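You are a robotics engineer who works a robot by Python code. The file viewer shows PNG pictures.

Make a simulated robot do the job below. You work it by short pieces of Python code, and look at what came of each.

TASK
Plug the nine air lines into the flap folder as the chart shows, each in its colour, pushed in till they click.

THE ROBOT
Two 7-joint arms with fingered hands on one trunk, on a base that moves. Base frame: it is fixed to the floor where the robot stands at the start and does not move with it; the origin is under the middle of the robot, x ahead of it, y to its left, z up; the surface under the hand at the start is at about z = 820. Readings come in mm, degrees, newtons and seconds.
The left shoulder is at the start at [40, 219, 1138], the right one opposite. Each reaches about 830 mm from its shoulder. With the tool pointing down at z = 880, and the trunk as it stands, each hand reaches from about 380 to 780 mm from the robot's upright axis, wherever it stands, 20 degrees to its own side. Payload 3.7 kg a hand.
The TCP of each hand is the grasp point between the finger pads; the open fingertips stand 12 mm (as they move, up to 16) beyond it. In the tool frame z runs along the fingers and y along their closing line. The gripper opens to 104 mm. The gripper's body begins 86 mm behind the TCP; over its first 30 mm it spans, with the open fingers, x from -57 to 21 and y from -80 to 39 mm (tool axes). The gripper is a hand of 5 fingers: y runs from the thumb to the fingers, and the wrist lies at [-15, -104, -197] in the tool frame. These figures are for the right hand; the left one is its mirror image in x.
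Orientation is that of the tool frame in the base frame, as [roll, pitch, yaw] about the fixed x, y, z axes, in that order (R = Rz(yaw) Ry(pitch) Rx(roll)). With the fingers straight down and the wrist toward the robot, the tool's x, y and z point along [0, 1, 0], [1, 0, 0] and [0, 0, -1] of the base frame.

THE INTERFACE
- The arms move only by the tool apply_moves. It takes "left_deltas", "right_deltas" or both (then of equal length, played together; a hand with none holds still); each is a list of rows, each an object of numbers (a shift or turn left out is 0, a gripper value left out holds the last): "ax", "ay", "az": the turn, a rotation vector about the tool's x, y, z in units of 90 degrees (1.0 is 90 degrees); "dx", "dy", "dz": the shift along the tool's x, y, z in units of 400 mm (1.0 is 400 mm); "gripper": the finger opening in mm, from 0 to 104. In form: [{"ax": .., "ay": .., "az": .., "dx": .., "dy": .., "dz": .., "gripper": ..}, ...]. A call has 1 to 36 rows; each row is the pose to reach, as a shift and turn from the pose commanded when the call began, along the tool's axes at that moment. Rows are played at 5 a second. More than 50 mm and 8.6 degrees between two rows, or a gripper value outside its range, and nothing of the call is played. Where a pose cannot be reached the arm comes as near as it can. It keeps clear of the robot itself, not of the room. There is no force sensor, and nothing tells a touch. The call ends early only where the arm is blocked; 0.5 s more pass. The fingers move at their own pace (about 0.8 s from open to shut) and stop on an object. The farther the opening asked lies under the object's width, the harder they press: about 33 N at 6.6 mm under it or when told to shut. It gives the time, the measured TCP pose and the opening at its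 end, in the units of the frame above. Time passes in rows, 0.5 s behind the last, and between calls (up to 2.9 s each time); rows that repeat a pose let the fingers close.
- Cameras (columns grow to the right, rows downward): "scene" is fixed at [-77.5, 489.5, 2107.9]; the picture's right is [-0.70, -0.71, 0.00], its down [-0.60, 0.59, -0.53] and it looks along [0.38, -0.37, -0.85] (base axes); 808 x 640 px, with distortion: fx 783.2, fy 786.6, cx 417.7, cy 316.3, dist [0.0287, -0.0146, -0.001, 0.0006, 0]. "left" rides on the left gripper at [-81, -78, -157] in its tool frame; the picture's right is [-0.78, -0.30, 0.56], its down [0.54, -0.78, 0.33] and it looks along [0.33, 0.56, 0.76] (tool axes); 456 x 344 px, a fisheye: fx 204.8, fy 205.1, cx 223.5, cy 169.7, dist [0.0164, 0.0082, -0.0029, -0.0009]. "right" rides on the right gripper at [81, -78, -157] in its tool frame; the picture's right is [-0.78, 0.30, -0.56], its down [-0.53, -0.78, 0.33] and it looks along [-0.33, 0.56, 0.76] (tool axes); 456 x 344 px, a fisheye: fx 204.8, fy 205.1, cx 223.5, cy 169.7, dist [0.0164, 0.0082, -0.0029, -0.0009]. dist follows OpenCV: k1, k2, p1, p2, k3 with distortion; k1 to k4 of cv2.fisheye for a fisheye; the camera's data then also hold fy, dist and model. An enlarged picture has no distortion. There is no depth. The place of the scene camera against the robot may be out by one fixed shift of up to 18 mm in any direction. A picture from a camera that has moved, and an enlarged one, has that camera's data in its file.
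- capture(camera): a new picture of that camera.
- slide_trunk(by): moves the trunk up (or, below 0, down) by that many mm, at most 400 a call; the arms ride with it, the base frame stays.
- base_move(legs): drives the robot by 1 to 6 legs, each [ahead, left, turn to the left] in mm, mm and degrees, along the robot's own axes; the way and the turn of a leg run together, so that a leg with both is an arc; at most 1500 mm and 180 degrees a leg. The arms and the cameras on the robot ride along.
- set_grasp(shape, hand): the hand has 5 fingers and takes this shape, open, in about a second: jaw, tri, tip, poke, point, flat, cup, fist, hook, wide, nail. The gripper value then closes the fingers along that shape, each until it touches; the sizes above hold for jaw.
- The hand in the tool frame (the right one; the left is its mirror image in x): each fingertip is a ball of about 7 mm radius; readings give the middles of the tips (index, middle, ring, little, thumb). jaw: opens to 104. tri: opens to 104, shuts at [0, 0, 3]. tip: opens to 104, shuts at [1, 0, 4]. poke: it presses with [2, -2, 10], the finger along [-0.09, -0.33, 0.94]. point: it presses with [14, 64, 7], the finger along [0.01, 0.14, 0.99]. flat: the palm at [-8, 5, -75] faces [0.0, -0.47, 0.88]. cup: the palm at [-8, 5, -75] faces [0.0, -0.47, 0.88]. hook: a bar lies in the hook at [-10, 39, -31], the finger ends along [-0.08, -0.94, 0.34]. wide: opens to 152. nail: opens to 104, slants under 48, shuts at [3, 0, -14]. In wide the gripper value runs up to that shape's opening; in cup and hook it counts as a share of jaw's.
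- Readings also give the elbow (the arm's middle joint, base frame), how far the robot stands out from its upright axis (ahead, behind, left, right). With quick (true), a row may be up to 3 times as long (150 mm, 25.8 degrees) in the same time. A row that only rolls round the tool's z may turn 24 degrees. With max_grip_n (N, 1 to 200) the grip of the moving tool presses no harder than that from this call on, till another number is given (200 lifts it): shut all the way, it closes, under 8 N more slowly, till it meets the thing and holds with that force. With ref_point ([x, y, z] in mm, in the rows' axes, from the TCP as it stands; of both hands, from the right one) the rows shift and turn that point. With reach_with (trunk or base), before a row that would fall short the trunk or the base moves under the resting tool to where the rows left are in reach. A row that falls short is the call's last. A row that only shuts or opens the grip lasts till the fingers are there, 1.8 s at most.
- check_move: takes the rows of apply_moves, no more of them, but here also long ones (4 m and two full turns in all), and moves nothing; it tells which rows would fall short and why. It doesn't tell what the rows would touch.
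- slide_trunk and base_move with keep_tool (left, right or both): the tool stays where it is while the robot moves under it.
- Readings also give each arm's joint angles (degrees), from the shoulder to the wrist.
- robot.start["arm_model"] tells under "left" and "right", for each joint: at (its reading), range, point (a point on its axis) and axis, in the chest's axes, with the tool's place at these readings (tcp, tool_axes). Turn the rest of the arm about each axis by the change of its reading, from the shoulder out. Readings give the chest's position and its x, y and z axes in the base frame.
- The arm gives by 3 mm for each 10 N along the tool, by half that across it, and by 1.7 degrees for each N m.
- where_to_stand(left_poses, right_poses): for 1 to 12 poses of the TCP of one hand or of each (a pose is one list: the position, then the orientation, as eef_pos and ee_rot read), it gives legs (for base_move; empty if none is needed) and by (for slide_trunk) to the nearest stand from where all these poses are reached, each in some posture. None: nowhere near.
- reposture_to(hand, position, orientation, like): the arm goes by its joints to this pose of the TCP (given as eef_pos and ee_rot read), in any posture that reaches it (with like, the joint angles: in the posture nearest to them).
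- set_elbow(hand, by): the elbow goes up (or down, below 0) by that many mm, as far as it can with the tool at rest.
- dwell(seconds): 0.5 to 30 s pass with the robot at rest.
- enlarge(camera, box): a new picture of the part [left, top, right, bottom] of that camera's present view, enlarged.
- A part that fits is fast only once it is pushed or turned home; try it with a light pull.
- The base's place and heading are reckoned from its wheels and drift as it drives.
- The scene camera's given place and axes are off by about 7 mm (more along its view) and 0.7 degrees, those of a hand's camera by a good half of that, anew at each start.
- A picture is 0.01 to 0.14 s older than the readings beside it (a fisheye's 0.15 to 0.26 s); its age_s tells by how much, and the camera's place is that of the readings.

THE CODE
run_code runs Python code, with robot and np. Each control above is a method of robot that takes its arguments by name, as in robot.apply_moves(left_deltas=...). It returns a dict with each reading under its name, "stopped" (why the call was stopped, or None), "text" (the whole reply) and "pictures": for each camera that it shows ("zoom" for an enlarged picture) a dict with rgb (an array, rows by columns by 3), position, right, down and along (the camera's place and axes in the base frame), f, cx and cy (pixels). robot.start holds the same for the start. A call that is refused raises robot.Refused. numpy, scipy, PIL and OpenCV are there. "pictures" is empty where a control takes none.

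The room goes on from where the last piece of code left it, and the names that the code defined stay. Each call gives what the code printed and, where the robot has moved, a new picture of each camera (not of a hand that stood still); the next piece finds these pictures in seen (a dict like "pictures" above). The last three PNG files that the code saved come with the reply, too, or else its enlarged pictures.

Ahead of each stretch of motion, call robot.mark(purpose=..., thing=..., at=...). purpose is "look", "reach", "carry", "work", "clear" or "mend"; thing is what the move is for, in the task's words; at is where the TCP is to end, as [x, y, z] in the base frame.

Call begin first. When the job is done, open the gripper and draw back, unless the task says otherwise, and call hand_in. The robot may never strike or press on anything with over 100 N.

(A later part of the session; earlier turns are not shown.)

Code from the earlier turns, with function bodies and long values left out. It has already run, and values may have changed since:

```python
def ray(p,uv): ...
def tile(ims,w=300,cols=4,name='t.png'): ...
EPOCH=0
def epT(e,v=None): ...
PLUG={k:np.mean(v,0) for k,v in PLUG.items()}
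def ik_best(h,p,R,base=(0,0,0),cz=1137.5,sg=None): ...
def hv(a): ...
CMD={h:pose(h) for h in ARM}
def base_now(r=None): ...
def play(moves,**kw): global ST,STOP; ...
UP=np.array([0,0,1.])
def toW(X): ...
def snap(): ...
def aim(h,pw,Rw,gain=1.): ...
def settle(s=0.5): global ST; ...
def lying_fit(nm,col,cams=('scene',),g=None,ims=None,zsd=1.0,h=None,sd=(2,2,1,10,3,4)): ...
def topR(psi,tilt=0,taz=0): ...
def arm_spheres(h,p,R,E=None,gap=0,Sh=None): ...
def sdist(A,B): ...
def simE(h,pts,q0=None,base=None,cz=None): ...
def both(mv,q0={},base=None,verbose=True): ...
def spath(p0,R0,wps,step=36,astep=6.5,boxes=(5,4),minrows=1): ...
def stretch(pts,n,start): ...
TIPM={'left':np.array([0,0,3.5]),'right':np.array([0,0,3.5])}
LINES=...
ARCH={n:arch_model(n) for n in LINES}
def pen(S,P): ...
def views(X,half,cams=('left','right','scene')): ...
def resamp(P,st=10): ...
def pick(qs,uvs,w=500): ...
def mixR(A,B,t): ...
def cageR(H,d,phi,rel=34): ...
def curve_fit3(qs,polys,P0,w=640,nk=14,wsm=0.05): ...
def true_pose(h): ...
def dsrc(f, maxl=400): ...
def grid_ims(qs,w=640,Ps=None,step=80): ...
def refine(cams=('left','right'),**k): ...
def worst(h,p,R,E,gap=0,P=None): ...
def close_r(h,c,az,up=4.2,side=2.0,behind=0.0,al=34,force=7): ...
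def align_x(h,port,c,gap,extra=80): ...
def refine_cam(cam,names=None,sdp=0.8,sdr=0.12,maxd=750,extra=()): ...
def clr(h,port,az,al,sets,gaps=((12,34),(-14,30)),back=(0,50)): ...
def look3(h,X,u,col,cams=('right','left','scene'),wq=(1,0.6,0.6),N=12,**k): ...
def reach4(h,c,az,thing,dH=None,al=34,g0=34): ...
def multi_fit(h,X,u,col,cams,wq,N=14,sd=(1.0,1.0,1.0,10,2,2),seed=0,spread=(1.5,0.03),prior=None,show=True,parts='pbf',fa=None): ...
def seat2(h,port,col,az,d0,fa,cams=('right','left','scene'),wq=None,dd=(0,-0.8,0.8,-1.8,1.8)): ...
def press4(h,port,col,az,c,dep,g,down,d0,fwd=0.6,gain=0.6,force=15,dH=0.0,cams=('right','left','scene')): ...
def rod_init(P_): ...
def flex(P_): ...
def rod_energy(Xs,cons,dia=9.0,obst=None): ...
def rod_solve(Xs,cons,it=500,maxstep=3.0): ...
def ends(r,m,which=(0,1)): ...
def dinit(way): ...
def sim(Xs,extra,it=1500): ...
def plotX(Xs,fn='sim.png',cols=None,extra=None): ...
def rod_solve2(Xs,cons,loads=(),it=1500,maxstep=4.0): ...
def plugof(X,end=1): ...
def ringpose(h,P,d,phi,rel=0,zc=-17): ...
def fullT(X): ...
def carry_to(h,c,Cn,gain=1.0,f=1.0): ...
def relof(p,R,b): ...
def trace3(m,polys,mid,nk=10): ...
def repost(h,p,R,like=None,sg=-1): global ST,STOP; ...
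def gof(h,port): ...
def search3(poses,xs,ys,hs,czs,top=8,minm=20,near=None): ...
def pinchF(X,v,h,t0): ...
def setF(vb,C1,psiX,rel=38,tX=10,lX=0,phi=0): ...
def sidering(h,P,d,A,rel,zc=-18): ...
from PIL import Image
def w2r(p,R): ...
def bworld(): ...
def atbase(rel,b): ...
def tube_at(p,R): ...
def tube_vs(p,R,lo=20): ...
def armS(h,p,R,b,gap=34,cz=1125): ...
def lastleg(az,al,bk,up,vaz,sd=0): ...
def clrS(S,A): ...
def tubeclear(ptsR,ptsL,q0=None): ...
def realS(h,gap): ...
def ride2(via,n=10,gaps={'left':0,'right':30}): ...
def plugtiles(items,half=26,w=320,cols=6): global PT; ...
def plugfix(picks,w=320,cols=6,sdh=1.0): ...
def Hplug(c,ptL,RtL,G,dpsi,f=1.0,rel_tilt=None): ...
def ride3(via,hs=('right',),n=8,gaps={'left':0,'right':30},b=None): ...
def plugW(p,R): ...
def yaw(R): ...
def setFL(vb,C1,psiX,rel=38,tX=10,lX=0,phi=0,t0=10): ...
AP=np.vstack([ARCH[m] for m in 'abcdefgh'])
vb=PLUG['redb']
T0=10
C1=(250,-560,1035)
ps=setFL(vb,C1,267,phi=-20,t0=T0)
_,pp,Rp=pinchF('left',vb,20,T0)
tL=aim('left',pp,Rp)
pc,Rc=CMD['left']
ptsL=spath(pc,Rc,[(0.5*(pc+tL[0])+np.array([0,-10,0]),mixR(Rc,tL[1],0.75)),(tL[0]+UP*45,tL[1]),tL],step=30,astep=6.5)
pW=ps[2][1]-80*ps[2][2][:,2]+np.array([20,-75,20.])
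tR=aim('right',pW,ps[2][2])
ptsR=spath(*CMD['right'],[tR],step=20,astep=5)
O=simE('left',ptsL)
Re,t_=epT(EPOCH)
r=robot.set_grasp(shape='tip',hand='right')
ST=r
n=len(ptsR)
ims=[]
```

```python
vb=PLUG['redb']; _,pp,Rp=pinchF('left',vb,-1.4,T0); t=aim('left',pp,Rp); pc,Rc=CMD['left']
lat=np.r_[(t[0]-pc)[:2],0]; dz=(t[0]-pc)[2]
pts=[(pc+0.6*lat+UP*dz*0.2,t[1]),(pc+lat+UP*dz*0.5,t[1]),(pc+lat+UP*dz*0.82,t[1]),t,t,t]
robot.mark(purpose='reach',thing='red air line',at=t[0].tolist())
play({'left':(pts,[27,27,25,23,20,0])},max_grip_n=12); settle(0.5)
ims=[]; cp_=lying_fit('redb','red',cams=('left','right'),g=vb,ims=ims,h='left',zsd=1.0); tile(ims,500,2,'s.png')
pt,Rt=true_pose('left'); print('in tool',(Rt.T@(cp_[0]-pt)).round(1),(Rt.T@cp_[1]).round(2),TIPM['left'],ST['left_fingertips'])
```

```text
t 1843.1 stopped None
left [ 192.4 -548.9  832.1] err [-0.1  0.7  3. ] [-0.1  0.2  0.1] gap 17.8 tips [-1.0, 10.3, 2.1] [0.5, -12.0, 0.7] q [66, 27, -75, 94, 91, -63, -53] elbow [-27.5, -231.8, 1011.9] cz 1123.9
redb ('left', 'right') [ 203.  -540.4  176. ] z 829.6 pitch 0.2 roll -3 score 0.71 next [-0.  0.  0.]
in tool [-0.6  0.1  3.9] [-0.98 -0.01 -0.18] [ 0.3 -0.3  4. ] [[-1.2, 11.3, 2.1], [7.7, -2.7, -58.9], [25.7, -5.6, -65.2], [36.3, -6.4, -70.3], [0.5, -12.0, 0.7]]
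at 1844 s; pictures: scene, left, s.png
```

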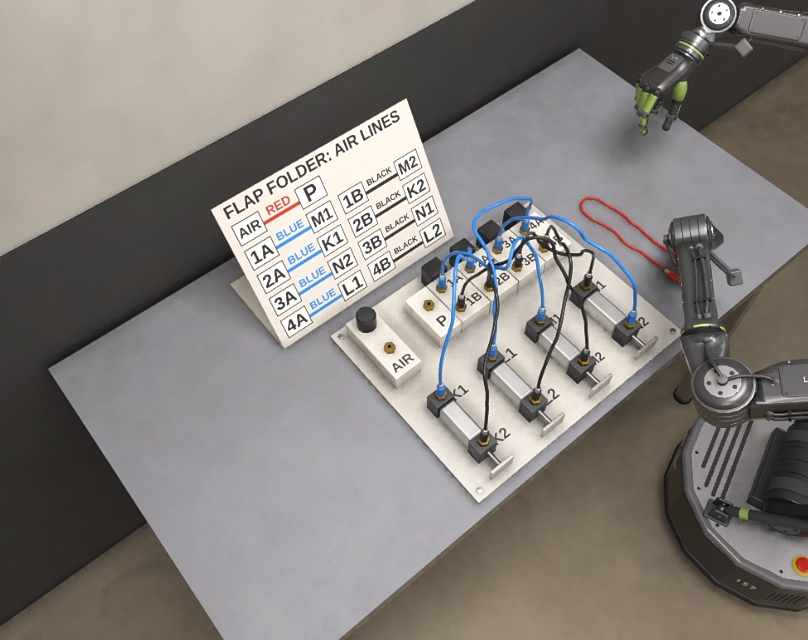

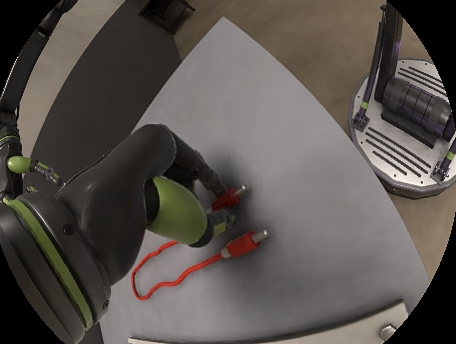

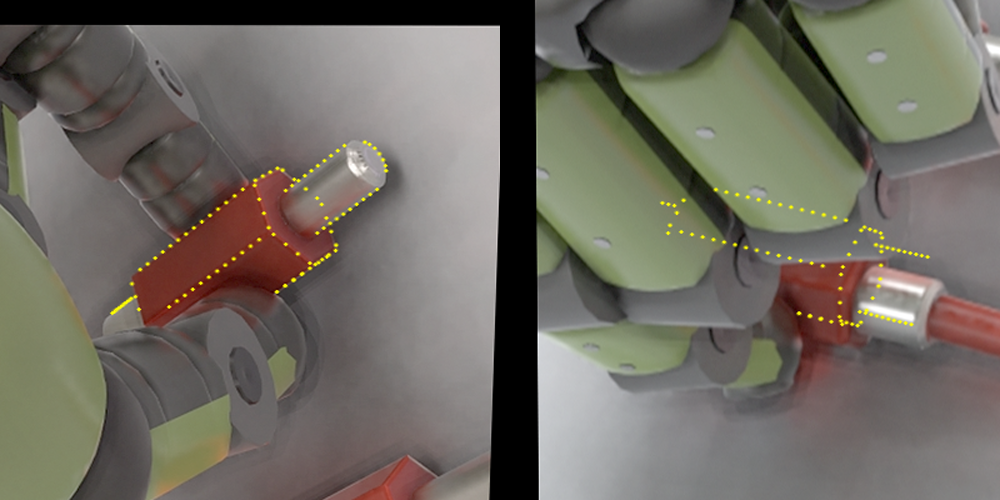

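```python
ps=setFL(vb,C1,267,phi=-20,t0=T0); t1=aim('left',ps[1][1],ps[1][2]); pc,Rc=CMD['left']
pts=spath(pc,Rc,[(pc+UP*35,Rc),(pc+UP*120+(t1[0]-pc)*np.array([0.5,0.5,0]),mixR(Rc,t1[1],0.5)),t1],step=17,astep=3,boxes=(5,4))
both({'left':pts})
robot.mark(purpose='carry',thing='red air line',at=t1[0].tolist())
play({'left':(pts,0)},max_grip_n=12); settle(1.0); refine(('left','right'))
QS=views(np.array([330,-550,930.]),170); Image.fromarray(grid_ims(QS)).save('t.png')
```

```text
left 20 rows; min margin 37 end 37 jump 2 q [89, 16, -68, 80, 105, -78, -47] elbow [  30. -273. 1127.]
  arms gap 141 at row 19 spheres [17, 4] end 141
t 1847.8 stopped None
left [ 238.9 -568.1 1034.6] err [0.7 2.5 0.1] [-0.1  0.2  0.1] gap 11.1 tips [-1.4, 9.5, 3.0] [-0.9, -9.3, 2.0] q [89, 16, -66, 80, 104, -80, -48] elbow [26.2, -275.9, 1120.0] cz 1120.4
left no ports; last fix kept
right fix [-0.32  2.27  0.65  0.08  0.04 -0.07] ['4B', '4A', 'N1', 'N2'] worst 0.14
at 1849 s; pictures: scene, left, t.png
```

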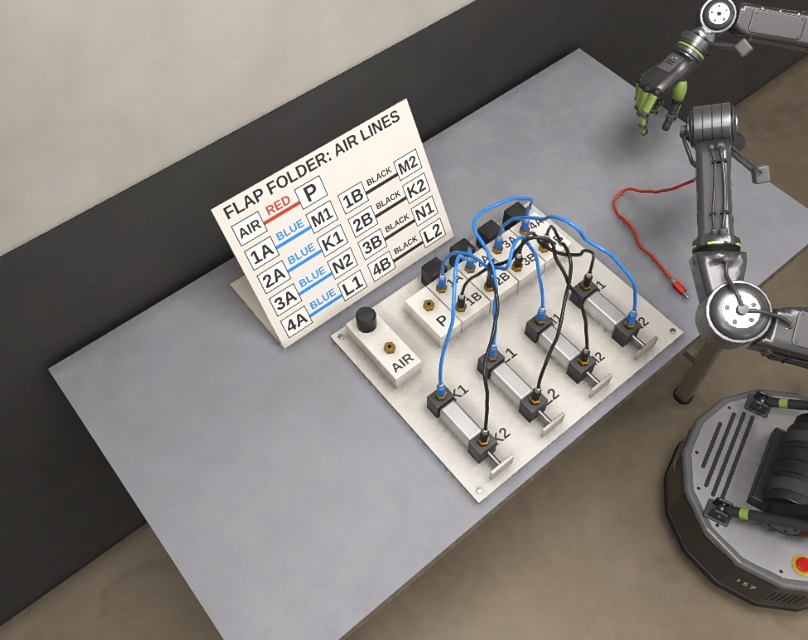

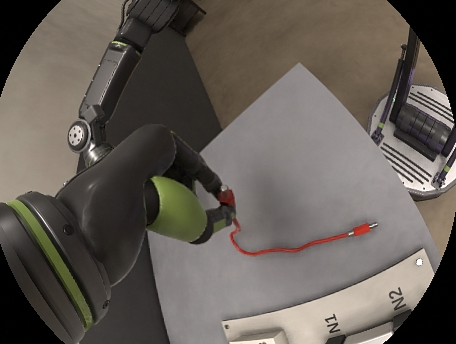

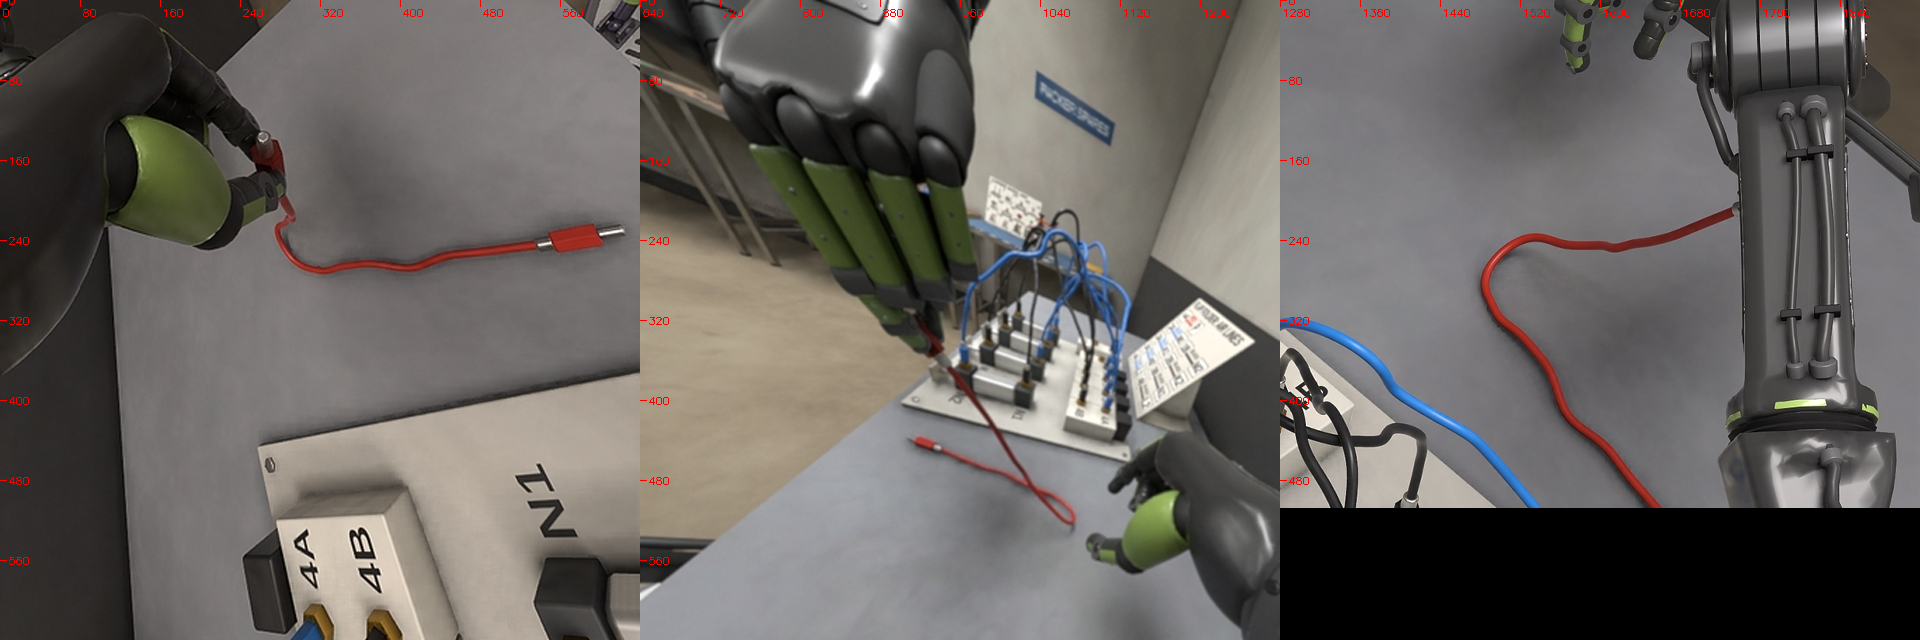

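```python
pL_=[(268,160),(285,200),(292,216),(279,228),(288,255),(320,269),(360,264),(410,267),(450,255),(500,249),(540,245),(575,238)]
pR_=[(935,345),(955,378),(975,412),(1000,448),(1025,480),(1045,505),(1066,522),(1074,512),(1060,498),(1030,486),(990,470),(950,453),(925,443)]
pS_=[(1733,210),(1700,224),(1660,240),(1615,247),(1570,242),(1535,238),(1500,256),(1486,285),(1500,320),(1535,355),(1565,405),(1600,438),(1630,475),(1655,505)]
ptL=true_pose('left')[0]
P0=np.array([ptL,(300,-565,970),(350,-565,890),(400,-560,835),(410,-520,826),(350,-495,826),(280,-490,826),(190,-490,829)])
TR=curve_fit3(QS,[pL_,pR_,pS_],P0,nk=14); print(len(TR)); print(TR[::3].round().astype(int).tolist())
Image.fromarray(grid_ims(QS,Ps=[TR])).save('t.png')
for i in (16,17,18,19,20):
    d=TR[i-2]-TR[i+2]; d/=np.linalg.norm(d); print(i,TR[i].round(),d.round(2),np.linalg.norm(TR[i]-ptL).round())
```

```text
rms 1.05
58
[[250, -557, 1037], [267, -562, 1012], [282, -566, 987], [296, -570, 961], [312, -576, 936], [330, -581, 913], [349, -587, 890], [369, -598, 871], [391, -607, 853], [410, -592, 836], [408, -566, 827], [383, -550, 832], [371, -524, 828], [353, -522, 831], [329, -534, 835], [304, -518, 828], [275, -513, 826], [246, -505, 827], [218, -494, 828], [189, -485, 829]]
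16 [ 336. -583.  905.] [-0.62  0.18  0.77] 158.0
17 [ 343. -585.  897.] [-0.63  0.21  0.75] 168.0
18 [ 349. -587.  890.] [-0.65  0.27  0.71] 178.0
19 [ 355. -590.  883.] [-0.66  0.33  0.67] 187.0
20 [ 362. -593.  877.] [-0.68  0.39  0.63] 197.0
at 1849 s; pictures: t.png
```

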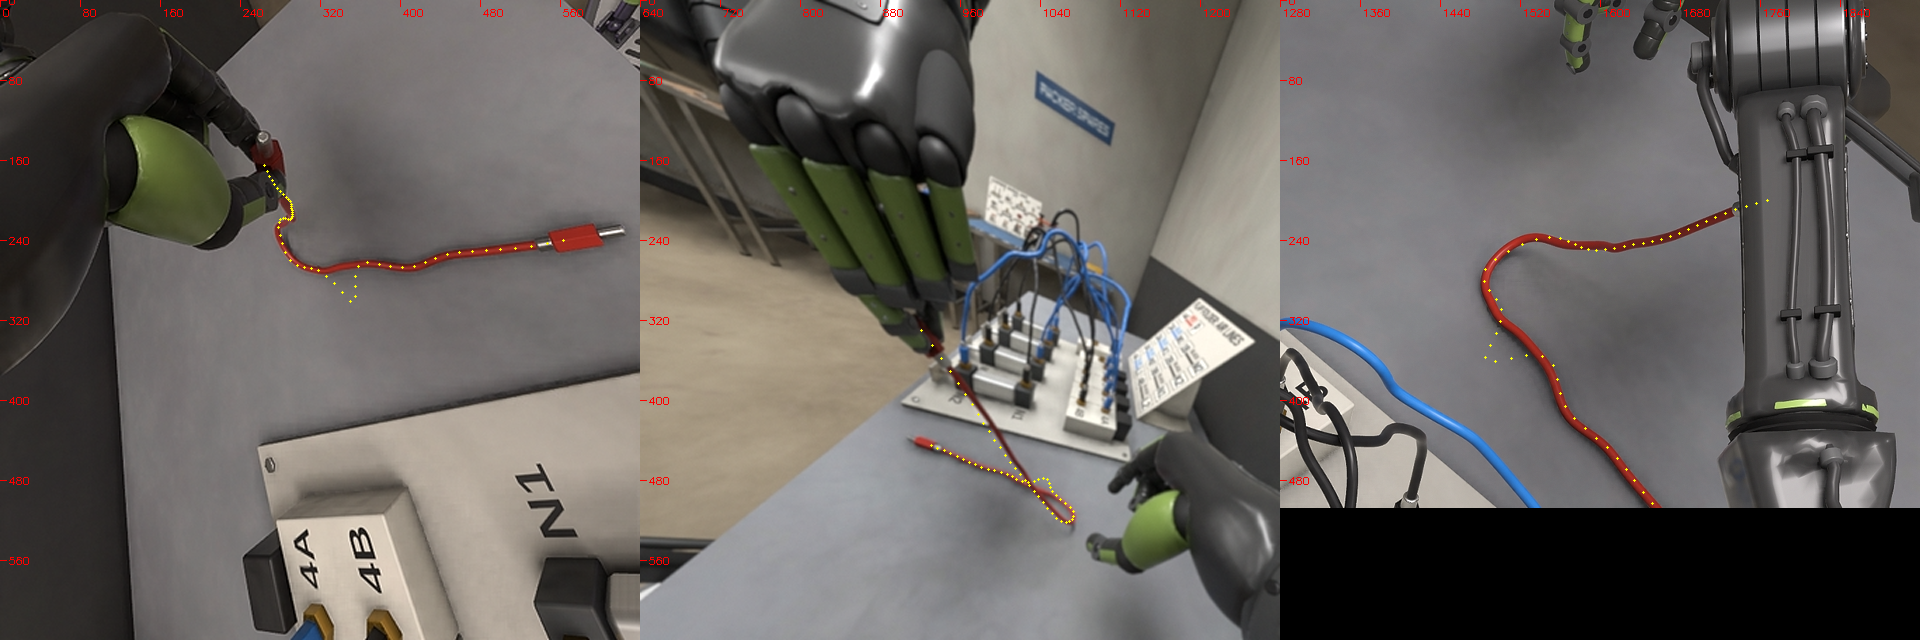

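```python
pR2=[(935,345),(955,378),(975,412),(1000,448),(1025,480),(1045,505),(1066,522)]
pS2=[(1733,210),(1700,224),(1660,240),(1615,247),(1570,242),(1535,238),(1500,256)]
T2=curve_fit3(QS,[None,pR2,pS2],TR[:28],nk=7); print(T2[::3].round().astype(int).tolist())
i=int(np.argmin(np.abs(np.linalg.norm(T2-ptL,axis=1)-195))); Pr=T2[i]; d=T2[i-3]-T2[min(i+3,len(T2)-1)]; d/=np.linalg.norm(d); print(Pr,d)
SX=realS('left',12)
for phi in (-10,-20,-30):
  for rel in (30,38):
    RH_=cageR('right',d,phi,rel); p=Pr+18*RH_[:,2]; t=aim('right',p,RH_); m,Q,E=ik_best('right',t[0],t[1],*base_now(),sg=-1)
    S=arm_spheres('right',t[0],t[1],E,40); SW=arm_spheres('right',p,RH_,None,40)
    Tl=(T2-p)@RH_
    print(phi,rel,p.round(),RH_[:,2].round(2),round(m),'gap',round(sdist(S,SX)[0]),'tube',round(-pen(SW,T2).max()),'low',round((SW[:,2]-SW[:,3]).min()),Tl[[i-6,i-3,i,i+3]].round().tolist())
```

```text
rms 0.21
[[252, -555, 1037], [267, -562, 1012], [281, -567, 986], [295, -571, 960], [313, -575, 936], [331, -581, 913], [348, -589, 890], [370, -598, 871], [394, -604, 854], [411, -602, 830]]
[ 362.24833125 -594.73437516  876.513303  ] [-0.73229598  0.28098454  0.62031467]
-10 30 [ 361. -591.  859.] [-0.07  0.19 -0.98] 63 gap 41 tube 16 low 844 [[46.0, 3.0, -56.0], [25.0, 2.0, -35.0], [-0.0, -0.0, -18.0], [-27.0, 2.0, -5.0]]
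-10 38 [ 363. -592.  859.] [ 0.05  0.13 -0.99] 57 gap 38 tube 16 low 844 [[41.0, 3.0, -62.0], [22.0, 2.0, -38.0], [0.0, 0.0, -18.0], [-25.0, 2.0, -2.0]]
-20 30 [ 362. -589.  859.] [ 0.    0.32 -0.95] 56 gap 54 tube 16 low 841 [[47.0, 5.0, -55.0], [25.0, 2.0, -35.0], [0.0, 0.0, -18.0], [-27.0, 2.0, -5.0]]
-20 38 [ 364. -590.  859.] [ 0.12  0.24 -0.96] 51 gap 52 tube 16 low 841 [[41.0, 5.0, -61.0], [22.0, 2.0, -38.0], [0.0, -0.0, -18.0], [-25.0, 2.0, -1.0]]
-30 30 [ 364. -587.  860.] [ 0.09  0.43 -0.9 ] 51 gap 67 tube 16 low 839 [[47.0, 6.0, -54.0], [25.0, 2.0, -34.0], [-0.0, 0.0, -18.0], [-27.0, 2.0, -5.0]]
-30 38 [ 366. -588.  860.] [ 0.2   0.35 -0.92] 46 gap 65 tube 16 low 838 [[42.0, 6.0, -60.0], [22.0, 2.0, -38.0], [0.0, 0.0, -18.0], [-25.0, 2.0, -1.0]]
at 1849 s; pictures: none, as the robot has not moved
```

```python
RH_=cageR('right',d,-22,32); pR=Pr+19*RH_[:,2]; t=aim('right',pR,RH_); t0_=aim('right',pR-62*RH_[:,2],RH_)
pts=spath(*CMD['right'],[t0_,t],step=17,astep=4,boxes=(4,3)); both({'right':pts})
Re,t_=epT(EPOCH); print([round(-pen(arm_spheres('right',toW(p),Re@R,None,40),T2).max()) for p,R in pts])
robot.mark(purpose='reach',thing='red air line',at=t[0].tolist())
play({'right':(pts,40)}); settle(0.6); refine(('right',))
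pt,Rt=true_pose('right'); print(pt,pR)
QS=views(pt-15*Rt[:,2],60); Image.fromarray(grid_ims(QS,Ps=[T2,np.array([pt+Rt@np.array(ST['right_fingertips'][k]) for k in (0,4)])])).save('t.png')
```

```text
right 15 rows; min margin 25 end 37 jump 11 q [90, 44, -110, 90, 96, -15, 4] elbow [ 137. -982. 1114.]
  arms gap 35 at row 9 spheres [2, 24] end 48
[107, 103, 96, 86, 72, 58, 45, 34, 26, 20, 17, 19, 17, 14, 13]
t 1852.1 stopped None
right [ 349.  -600.5  856.9] err [ 2.8 -0.1 -0.3] [-0.  -0.1  0.2] gap 41.0 tips [-0.3, 27.3, 4.0] [-0.3, -27.9, 3.1] q [93, 42, -116, 90, 98, -11, 4] elbow [141.8, -977.2, 1133.5] cz 1124.6
right fix [ 0.41  1.92 -0.72  0.    0.01 -0.02] ['4A', '3A', '2B', '1B'] worst 0.08
[ 363.10656761 -587.63192393  858.10284485] [ 363.13154019 -588.60817748  858.54973865]
at 1853 s; pictures: scene, right, t.png
```

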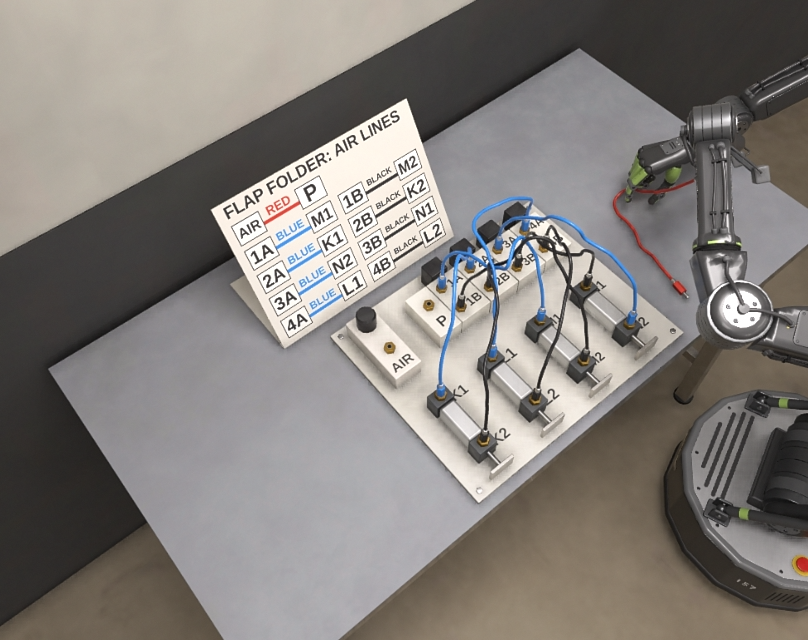

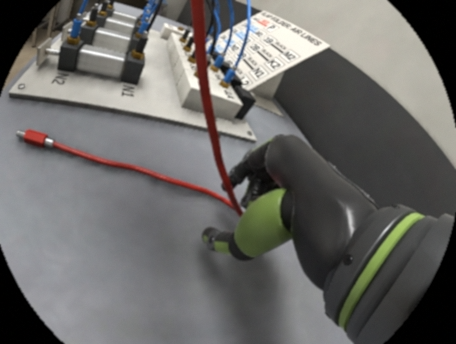

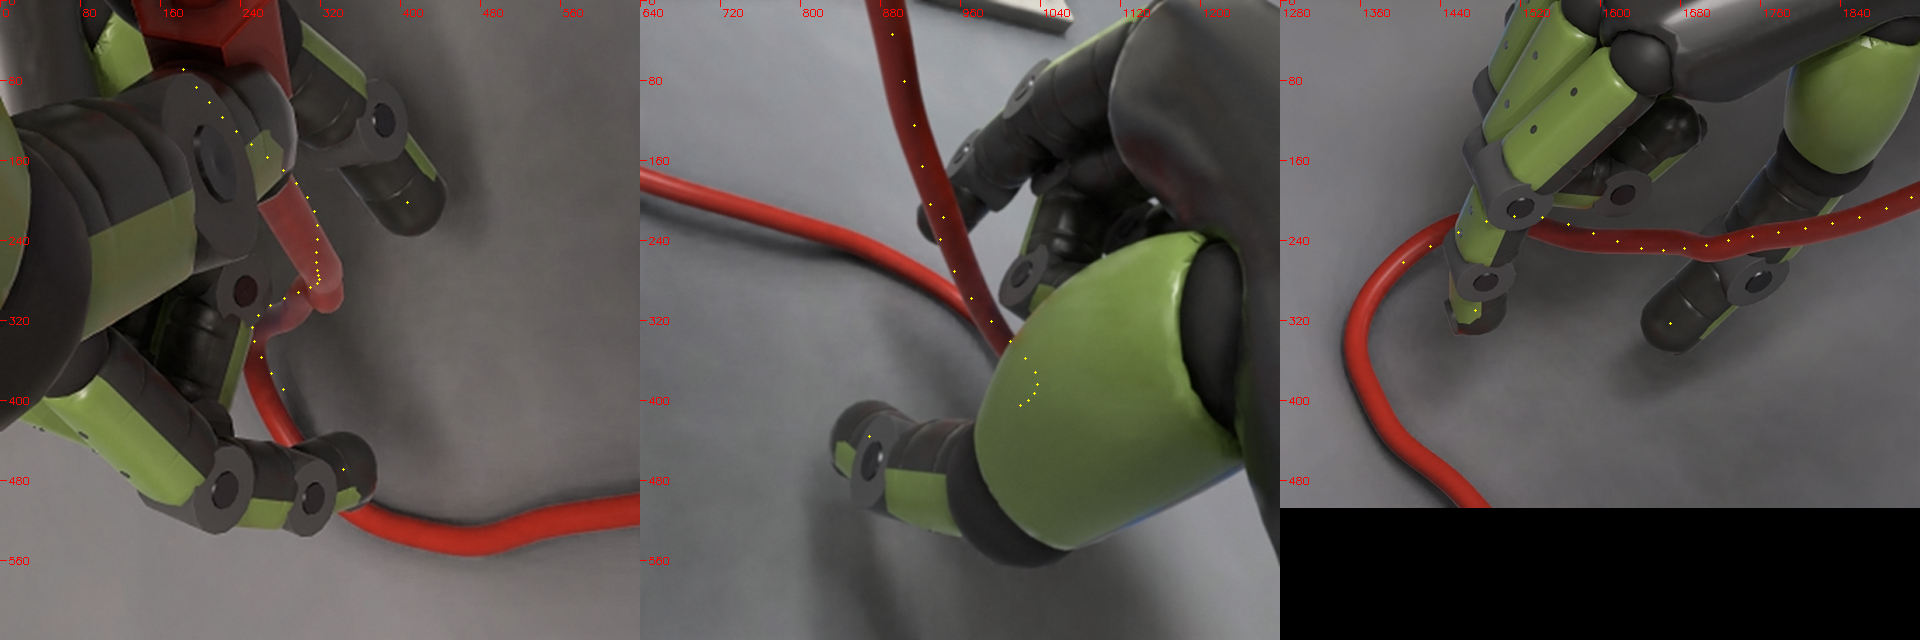

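```python
robot.mark(purpose='reach',thing='red air line',at=CMD['right'][0].tolist())
play({'right':([CMD['right']]*2,[18,0])},max_grip_n=200); settle(0.5); refine(('right',))
pt,Rt=true_pose('right'); ptL,RtL=true_pose('left')
QS=views(pt-15*Rt[:,2],50); Image.fromarray(grid_ims(QS)).save('t.png')
Rv=topR(68)
WH=[(pt+np.array([12,-4,70.]),Rt),(np.array([392,-603,1000.]),mixR(Rt,Rv,0.4)),(np.array([385,-602,1085.]),mixR(Rt,Rv,0.8))]
ptsH=spath(*CMD['right'],[aim('right',*w) for w in WH],step=20,astep=4,boxes=(4,3))
ptsX=stretch(spath(*CMD['left'],[aim('left',ptL+np.array([0,-4,-30.]),RtL),aim('left',ptL+np.array([8,-4,-62.]),RtL)],step=10,astep=4),len(ptsH),CMD['left'])
both({'left':ptsX,'right':ptsH}); print([round(np.linalg.norm(a[0]-20*a[1][:,2]-b[0])) for a,b in zip(ptsH,ptsX)])
```

```text
t 1855.0 stopped None
right [ 349.2 -600.5  857.2] err [ 3.  -0.1 -0. ] [-0.  -0.1  0.2] gap 0.0 tips [2.0, 3.3, 3.9] [-2.4, -2.9, 1.9] q [93, 42, -116, 90, 98, -11, 4] elbow [141.8, -977.2, 1133.5] cz 1124.6
right fix [ 0.57  1.8  -0.51  0.01  0.01 -0.  ] ['4A', '3A', 'M2', 'L2'] worst 0.12
left 17 rows; min margin 37 end 39 jump 1 q [82, 16, -70, 81, 100, -74, -50] elbow [  29. -275. 1090.]
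right 17 rows; min margin 30 end 35 jump 5 q [119, 33, -112, 72, 129, -54, -20] elbow [ 128. -935. 1253.]
  arms gap 17 at row 5 spheres [3, 24] end 74
[193, 189, 181, 170, 157, 146, 139, 138, 140, 144, 149, 157, 166, 174, 180, 183, 184]
at 1861 s; pictures: scene, right, t.png
```

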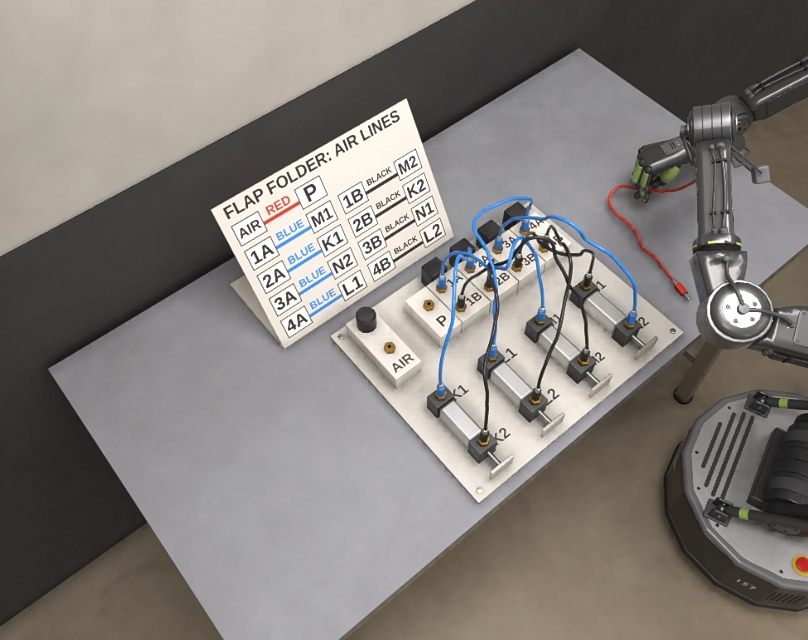

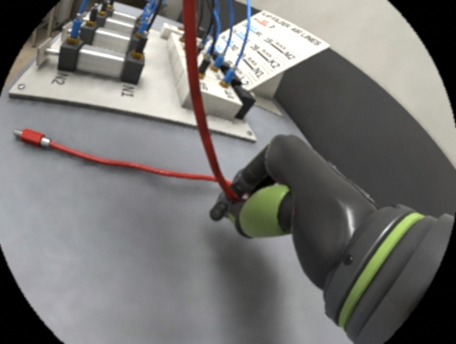

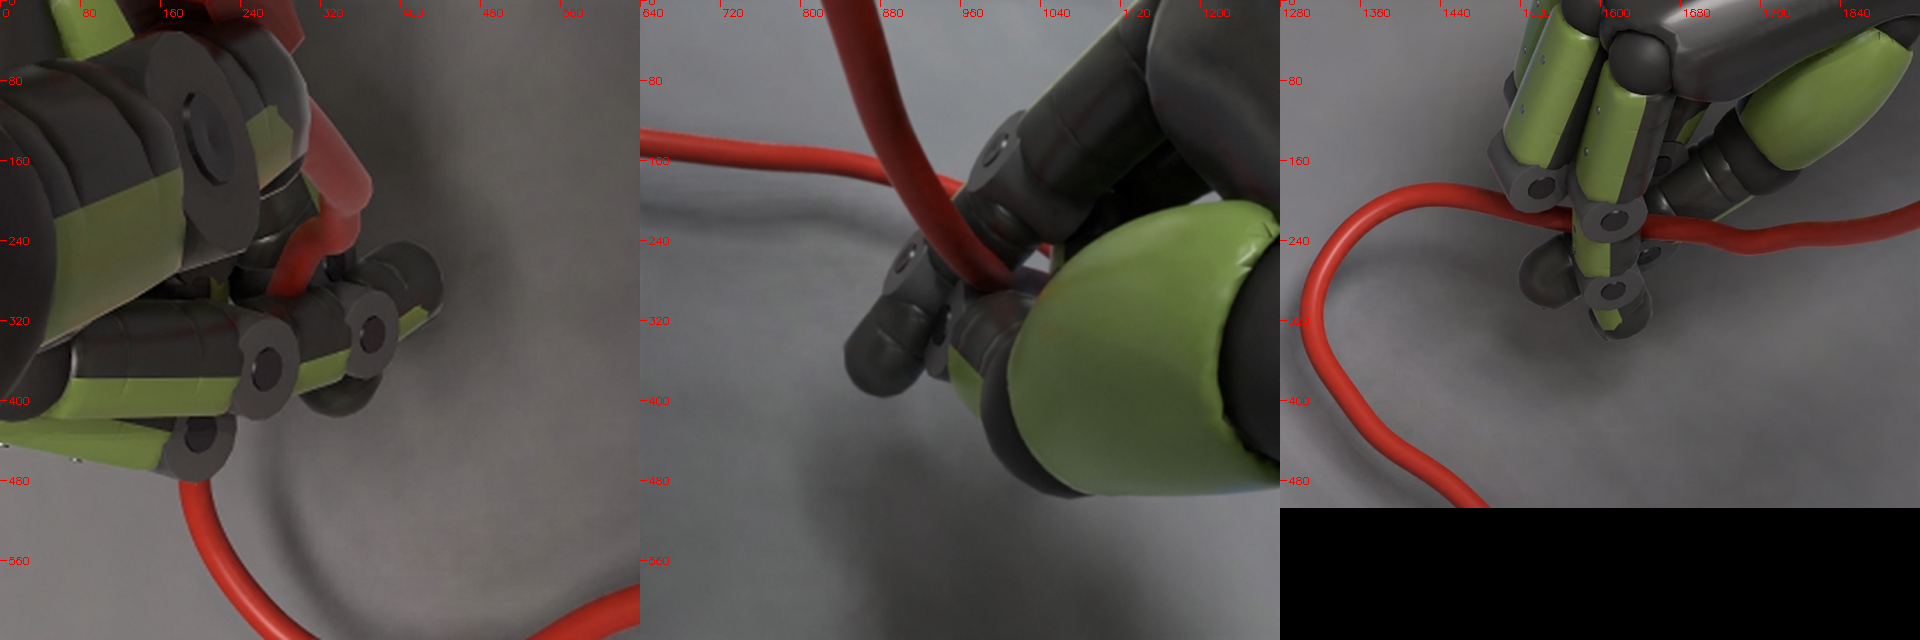

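```python
WH=[(np.array([402,-603,920.]),Rt),(np.array([422,-610,995.]),mixR(Rt,Rv,0.4)),(np.array([380,-600,1082.]),mixR(Rt,Rv,0.8))]
ptsH=spath(*CMD['right'],[aim('right',*w) for w in WH],step=20,astep=4,boxes=(4,3))
ptsX=stretch(spath(*CMD['left'],[aim('left',ptL+np.array([0,-4,-30.]),RtL),aim('left',ptL+np.array([8,-4,-62.]),RtL)],step=10,astep=4),len(ptsH),CMD['left'])
both({'left':ptsX,'right':ptsH}); print([round(np.linalg.norm(a[0]-25*a[1][:,2]-b[0])) for a,b in zip(ptsH,ptsX)])
robot.mark(purpose='carry',thing='red air line',at=ptsH[-1][0].tolist())
play({'left':(ptsX,None),'right':(ptsH,None)}); refine(('right',))
QS=views(np.array([330,-570,1010.]),170); Image.fromarray(grid_ims(QS)).save('t.png')
```

```text
left 18 rows; min margin 37 end 39 jump 1 q [82, 16, -70, 81, 100, -74, -50] elbow [  29. -275. 1090.]
right 18 rows; min margin 31 end 48 jump 5 q [111, 35, -98, 74, 116, -60, -14] elbow [ 138. -943. 1219.]
  arms gap 37 at row 4 spheres [2, 24] end 68
[190, 189, 186, 182, 178, 174, 170, 170, 171, 174, 176, 178, 178, 179, 180, 181, 181, 182]
t 1868.7 stopped None
left [ 247.  -573.   972.1] err [ 0.9  1.7 -0.3] [-0.2  0.1  0. ] gap 9.6 tips [-0.4, 10.9, 3.5] [0.8, -9.9, 1.6] q [83, 16, -70, 81, 101, -74, -51] elbow [24.8, -274.0, 1091.0] cz 1123.5
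right [ 364.9 -612.3 1079.5] err [ 2.2  0.7 -1.3] [-0.1 -0.1  0.1] gap 0.0 tips [3.4, -10.4, -2.6] [-5.8, 7.9, -2.5] q [113, 35, -101, 73, 118, -59, -14] elbow [137.4, -944.8, 1223.8] cz 1123.5
right fix [ 0.62  2.11 -1.07 -0.    0.   -0.1 ] ['4B', '4A', '3B', '3A', '2B'] worst 0.07
at 1872 s; pictures: scene, right, left, t.png
```

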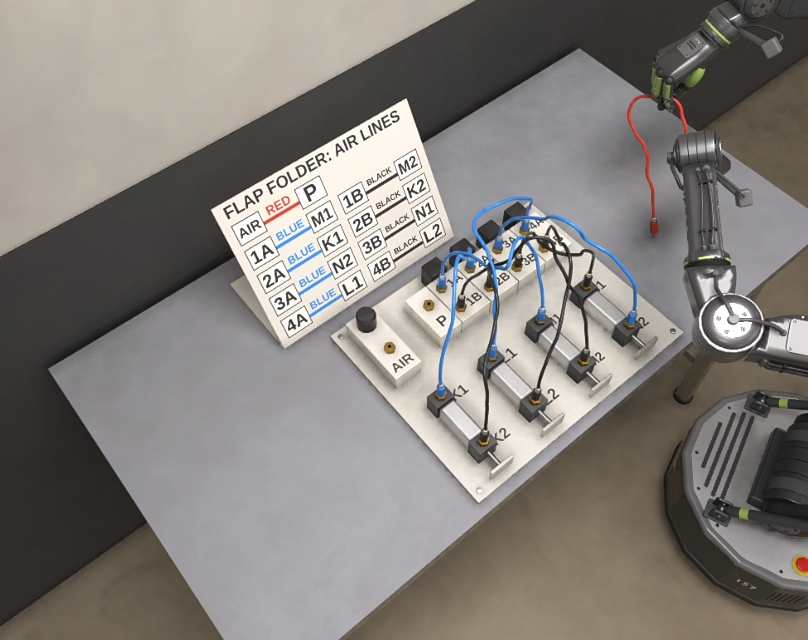

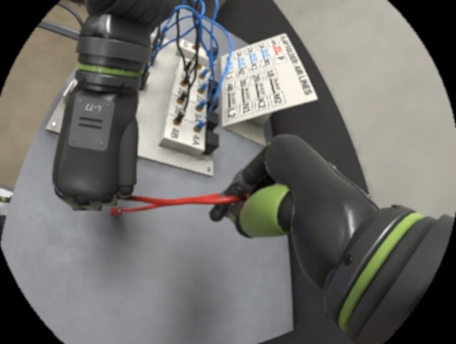

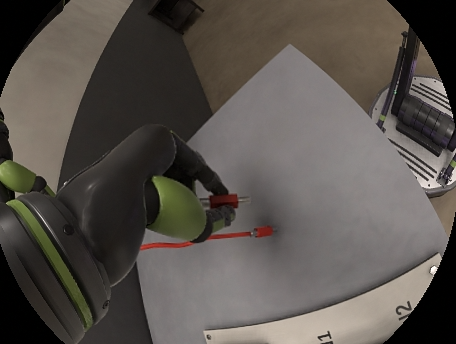

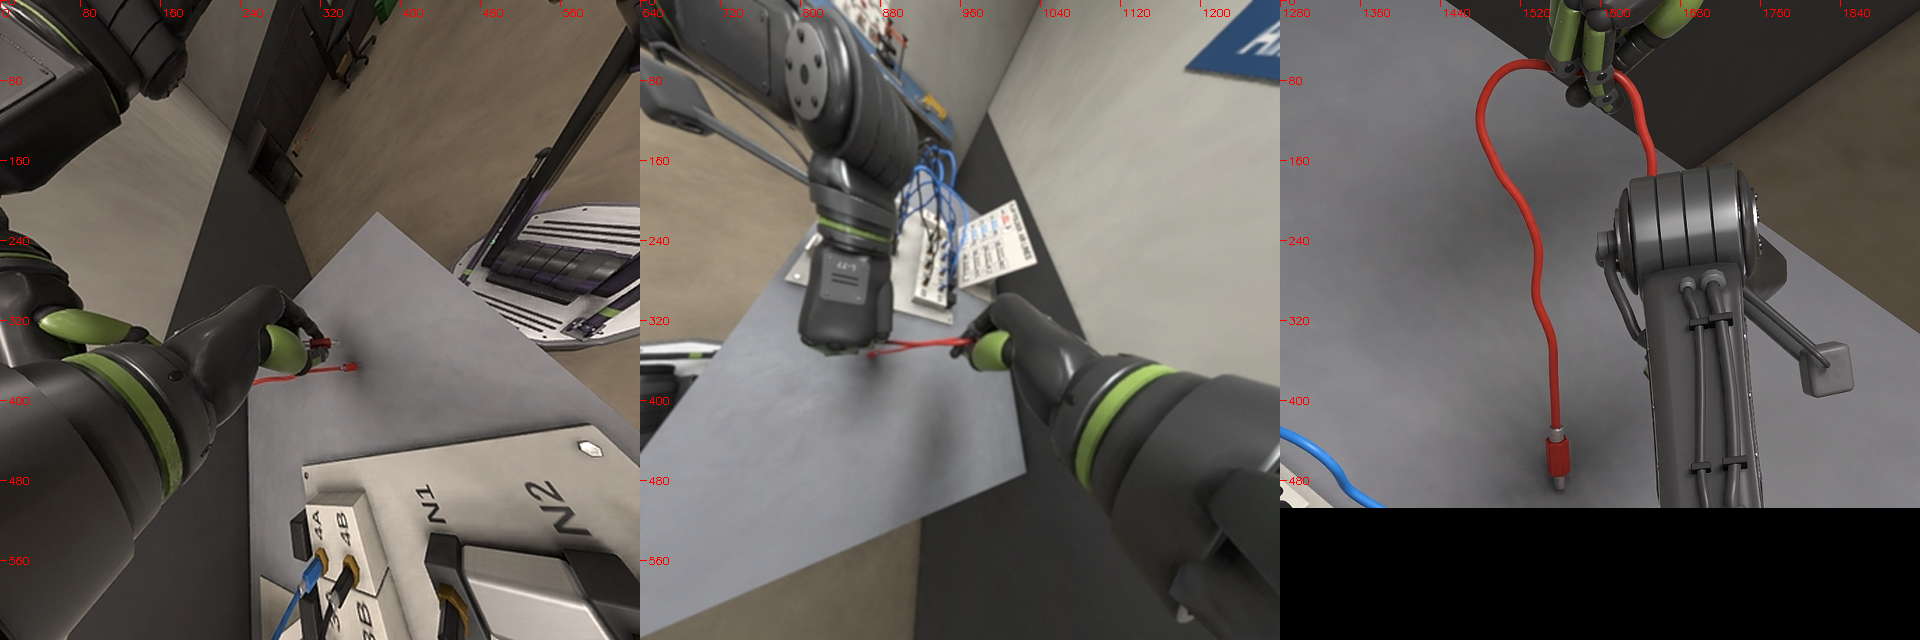

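```python
pt,Rt=true_pose('right'); ptL,RtL=true_pose('left')
ptsX=[CMD['left']]*2+spath(*CMD['left'],[aim('left',ptL+np.array([-45,8,0.]),RtL),aim('left',ptL+np.array([-75,45,15.]),RtL)],step=16,astep=4)
ptsH=[CMD['right']]*5+spath(*CMD['right'],[aim('right',np.array([372,-598,1222.]),topR(62))],step=16,astep=3,boxes=(6,5))
gX=[24,40]+[44]*(len(ptsX)-2)
both({'left':ptsX,'right':ptsH})
robot.mark(purpose='carry',thing='red air line',at=ptsH[-1][0].tolist())
play({'left':(ptsX,gX),'right':(ptsH,None)}); settle(2.0); refine(('left','right'))
pt=true_pose('right')[0]
QS=views(pt+np.array([-20,0,-130.]),200); Image.fromarray(grid_ims(QS)).save('t.png'); print(pt)
```

```text
left 16 rows; min margin 39 end 42 jump 4 q [84, 31, -71, 102, 104, -72, -43] elbow [ -18. -205. 1101.]
right 23 rows; min margin 37 end 37 jump 2 q [125, 23, -99, 52, 122, -78, -14] elbow [ 117. -884. 1294.]
  arms gap 68 at row 0 spheres [28, 5] end 193
t 1882.2 stopped None
left [ 170.5 -526.2  987.3] err [-1.6  2.  -0.1] [-0.2  0.1  0. ] gap 41.3 tips [-0.6, 27.7, 3.6] [0.3, -30.1, 3.3] q [81, 31, -66, 102, 103, -76, -43] elbow [-20.7, -208.8, 1088.2] cz 1122.0
right [ 357.2 -608.8 1220.6] err [ 2.   0.4 -0.2] [-0.  -0.1 -0.1] gap 0.0 tips [3.4, -10.4, -2.6] [-5.8, 7.9, -2.5] q [124, 23, -97, 52, 120, -78, -14] elbow [118.8, -888.0, 1292.7] cz 1122.0
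left no ports; last fix kept
right fix [ 0.76  0.65  0.08 -0.11 -0.05 -0.1 ] ['N1', 'N2', '4B'] worst 0.09
[ 371.85870691 -596.04483528 1221.35737877]
at 1886 s; pictures: scene, right, left, t.png
```

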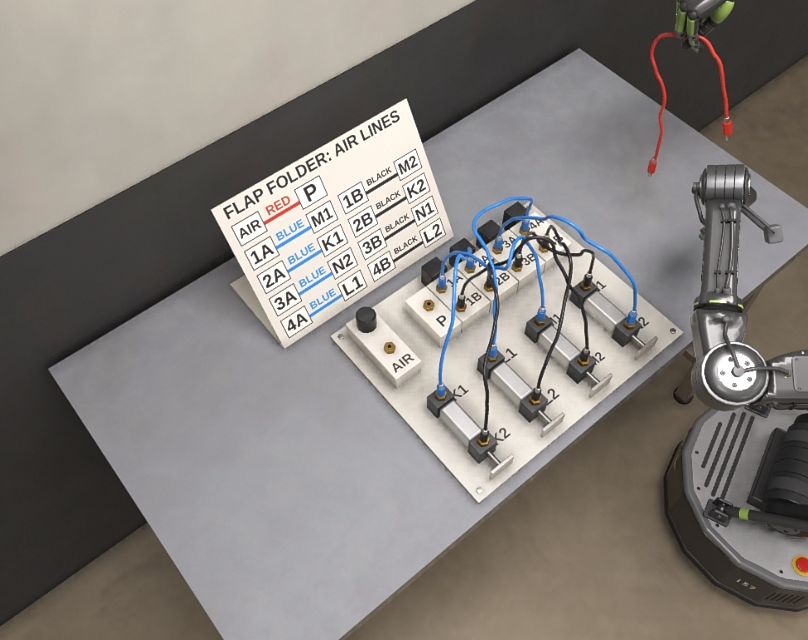

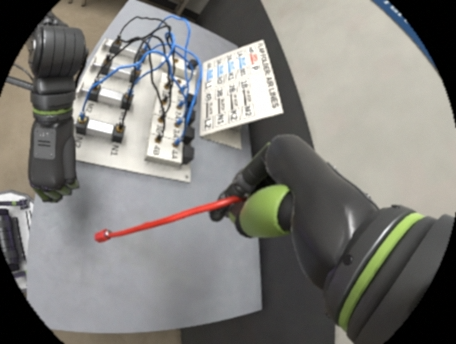

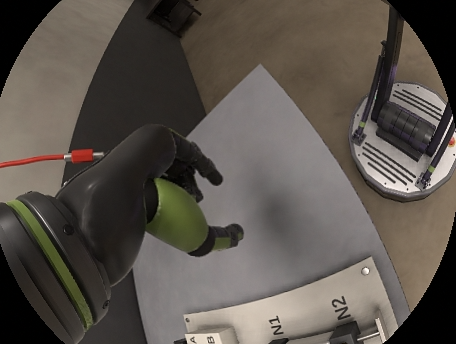

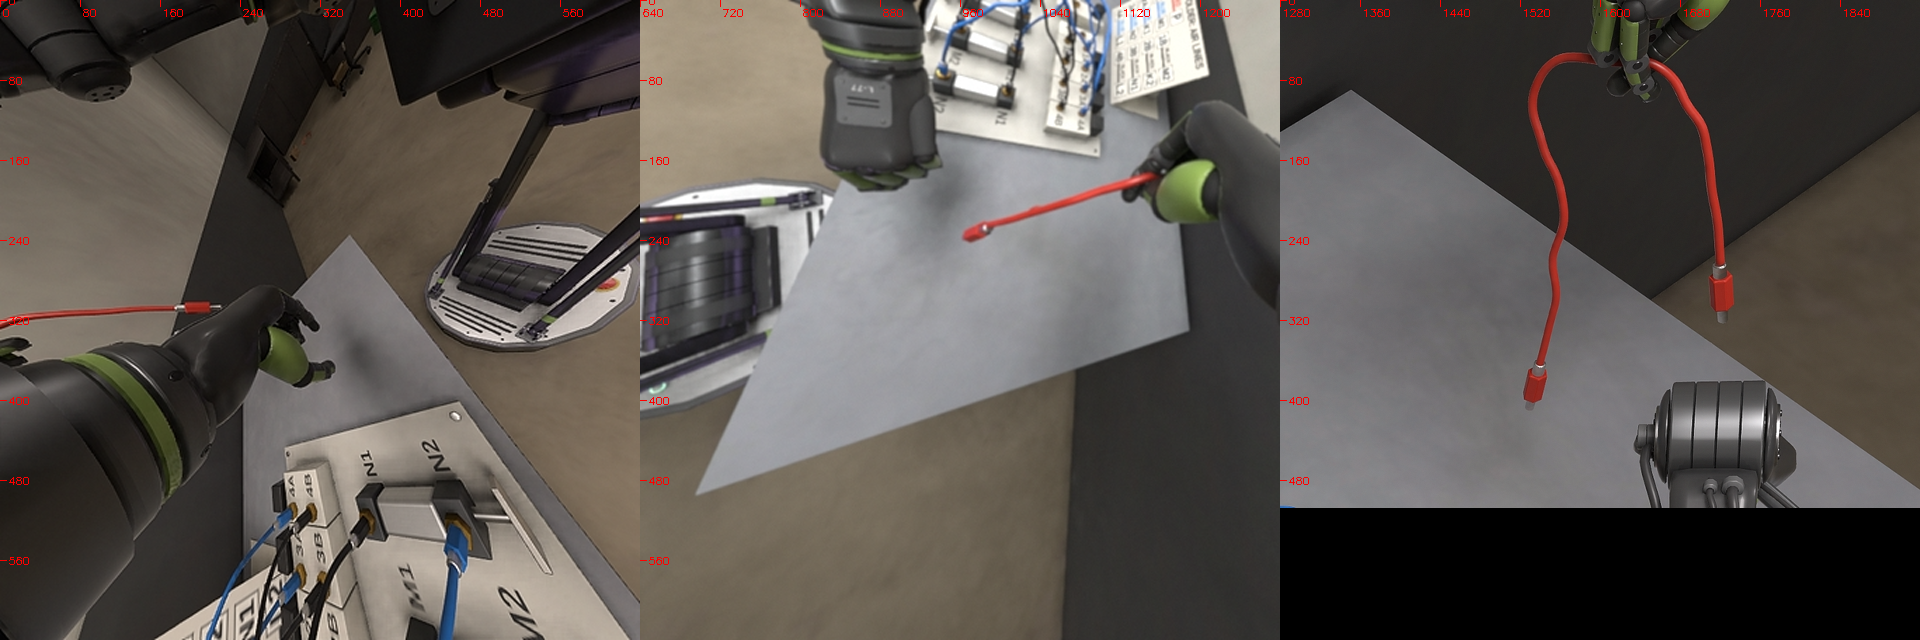

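```python
cs=pick(QS,[(197,307),(975,233),(1721,293)],w=640)
cS=multi_fit('right',cs,np.array([-0.4,0.1,-0.9]),'red',('right','left','scene'),[0.7,1,0.6],N=8,spread=(2,0.12),show=False)
pt,Rt=true_pose('right'); print(cS[0]-pt,cS[1])
q=QS[2]; sc=q['rgb'].shape[1]/640
pS_=[(1590,58),(1560,58),(1538,80),(1534,115),(1550,160),(1563,205),(1556,260),(1555,300),(1545,345),(1534,386)]
for azp in (140,152,165,180):
    n=hv(azp+90); Ls=[]
    for u in pS_:
        dr=ray(q,(np.array(u)-[1280,0])*sc); s=((pt-q['position'])@n)/(dr@n); Ls.append(q['position']+s*dr)
    Ls=np.array(Ls); print(azp,round(np.linalg.norm(np.diff(np.vstack([pt+UP*28,Ls]),axis=0),axis=1).sum()),(Ls-pt)[[0,2,3,5,7,9]].round().tolist())
```

```text
picked [ 267.  -616.3 1100.9] [1.7 1.3 2.3]
0.923 [ 267.9 -616.3 1101.1] [-0.33  -0.105 -0.938] 58
0.923 [ 267.9 -616.3 1101.1] [-0.331 -0.105 -0.938] 58
0.923 [ 267.9 -616.3 1101.1] [-0.331 -0.105 -0.938] 58
0.923 [ 267.9 -616.3 1101.1] [-0.33  -0.105 -0.938] 55
[-103.95928238  -20.26602485 -120.25084095] [-0.33046596 -0.10523679 -0.93793255]
140 473 [[58.0, -49.0, -31.0], [114.0, -96.0, -107.0], [105.0, -88.0, -130.0], [33.0, -28.0, -135.0], [4.0, -4.0, -194.0], [-7.0, 6.0, -272.0]]
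152 399 [[48.0, -25.0, -12.0], [91.0, -49.0, -68.0], [85.0, -45.0, -93.0], [27.0, -15.0, -123.0], [4.0, -2.0, -192.0], [-6.0, 3.0, -274.0]]
165 370 [[41.0, -11.0, -1.0], [78.0, -21.0, -45.0], [73.0, -19.0, -71.0], [24.0, -6.0, -116.0], [3.0, -1.0, -191.0], [-5.0, 1.0, -276.0]]
180 359 [[36.0, -0.0, 8.0], [68.0, -0.0, -28.0], [63.0, -0.0, -55.0], [21.0, 0.0, -110.0], [3.0, 0.0, -190.0], [-4.0, 0.0, -277.0]]
at 1888 s; pictures: 13400_zoom.png, 13402_zoom.png, 13404_zoom.png
```

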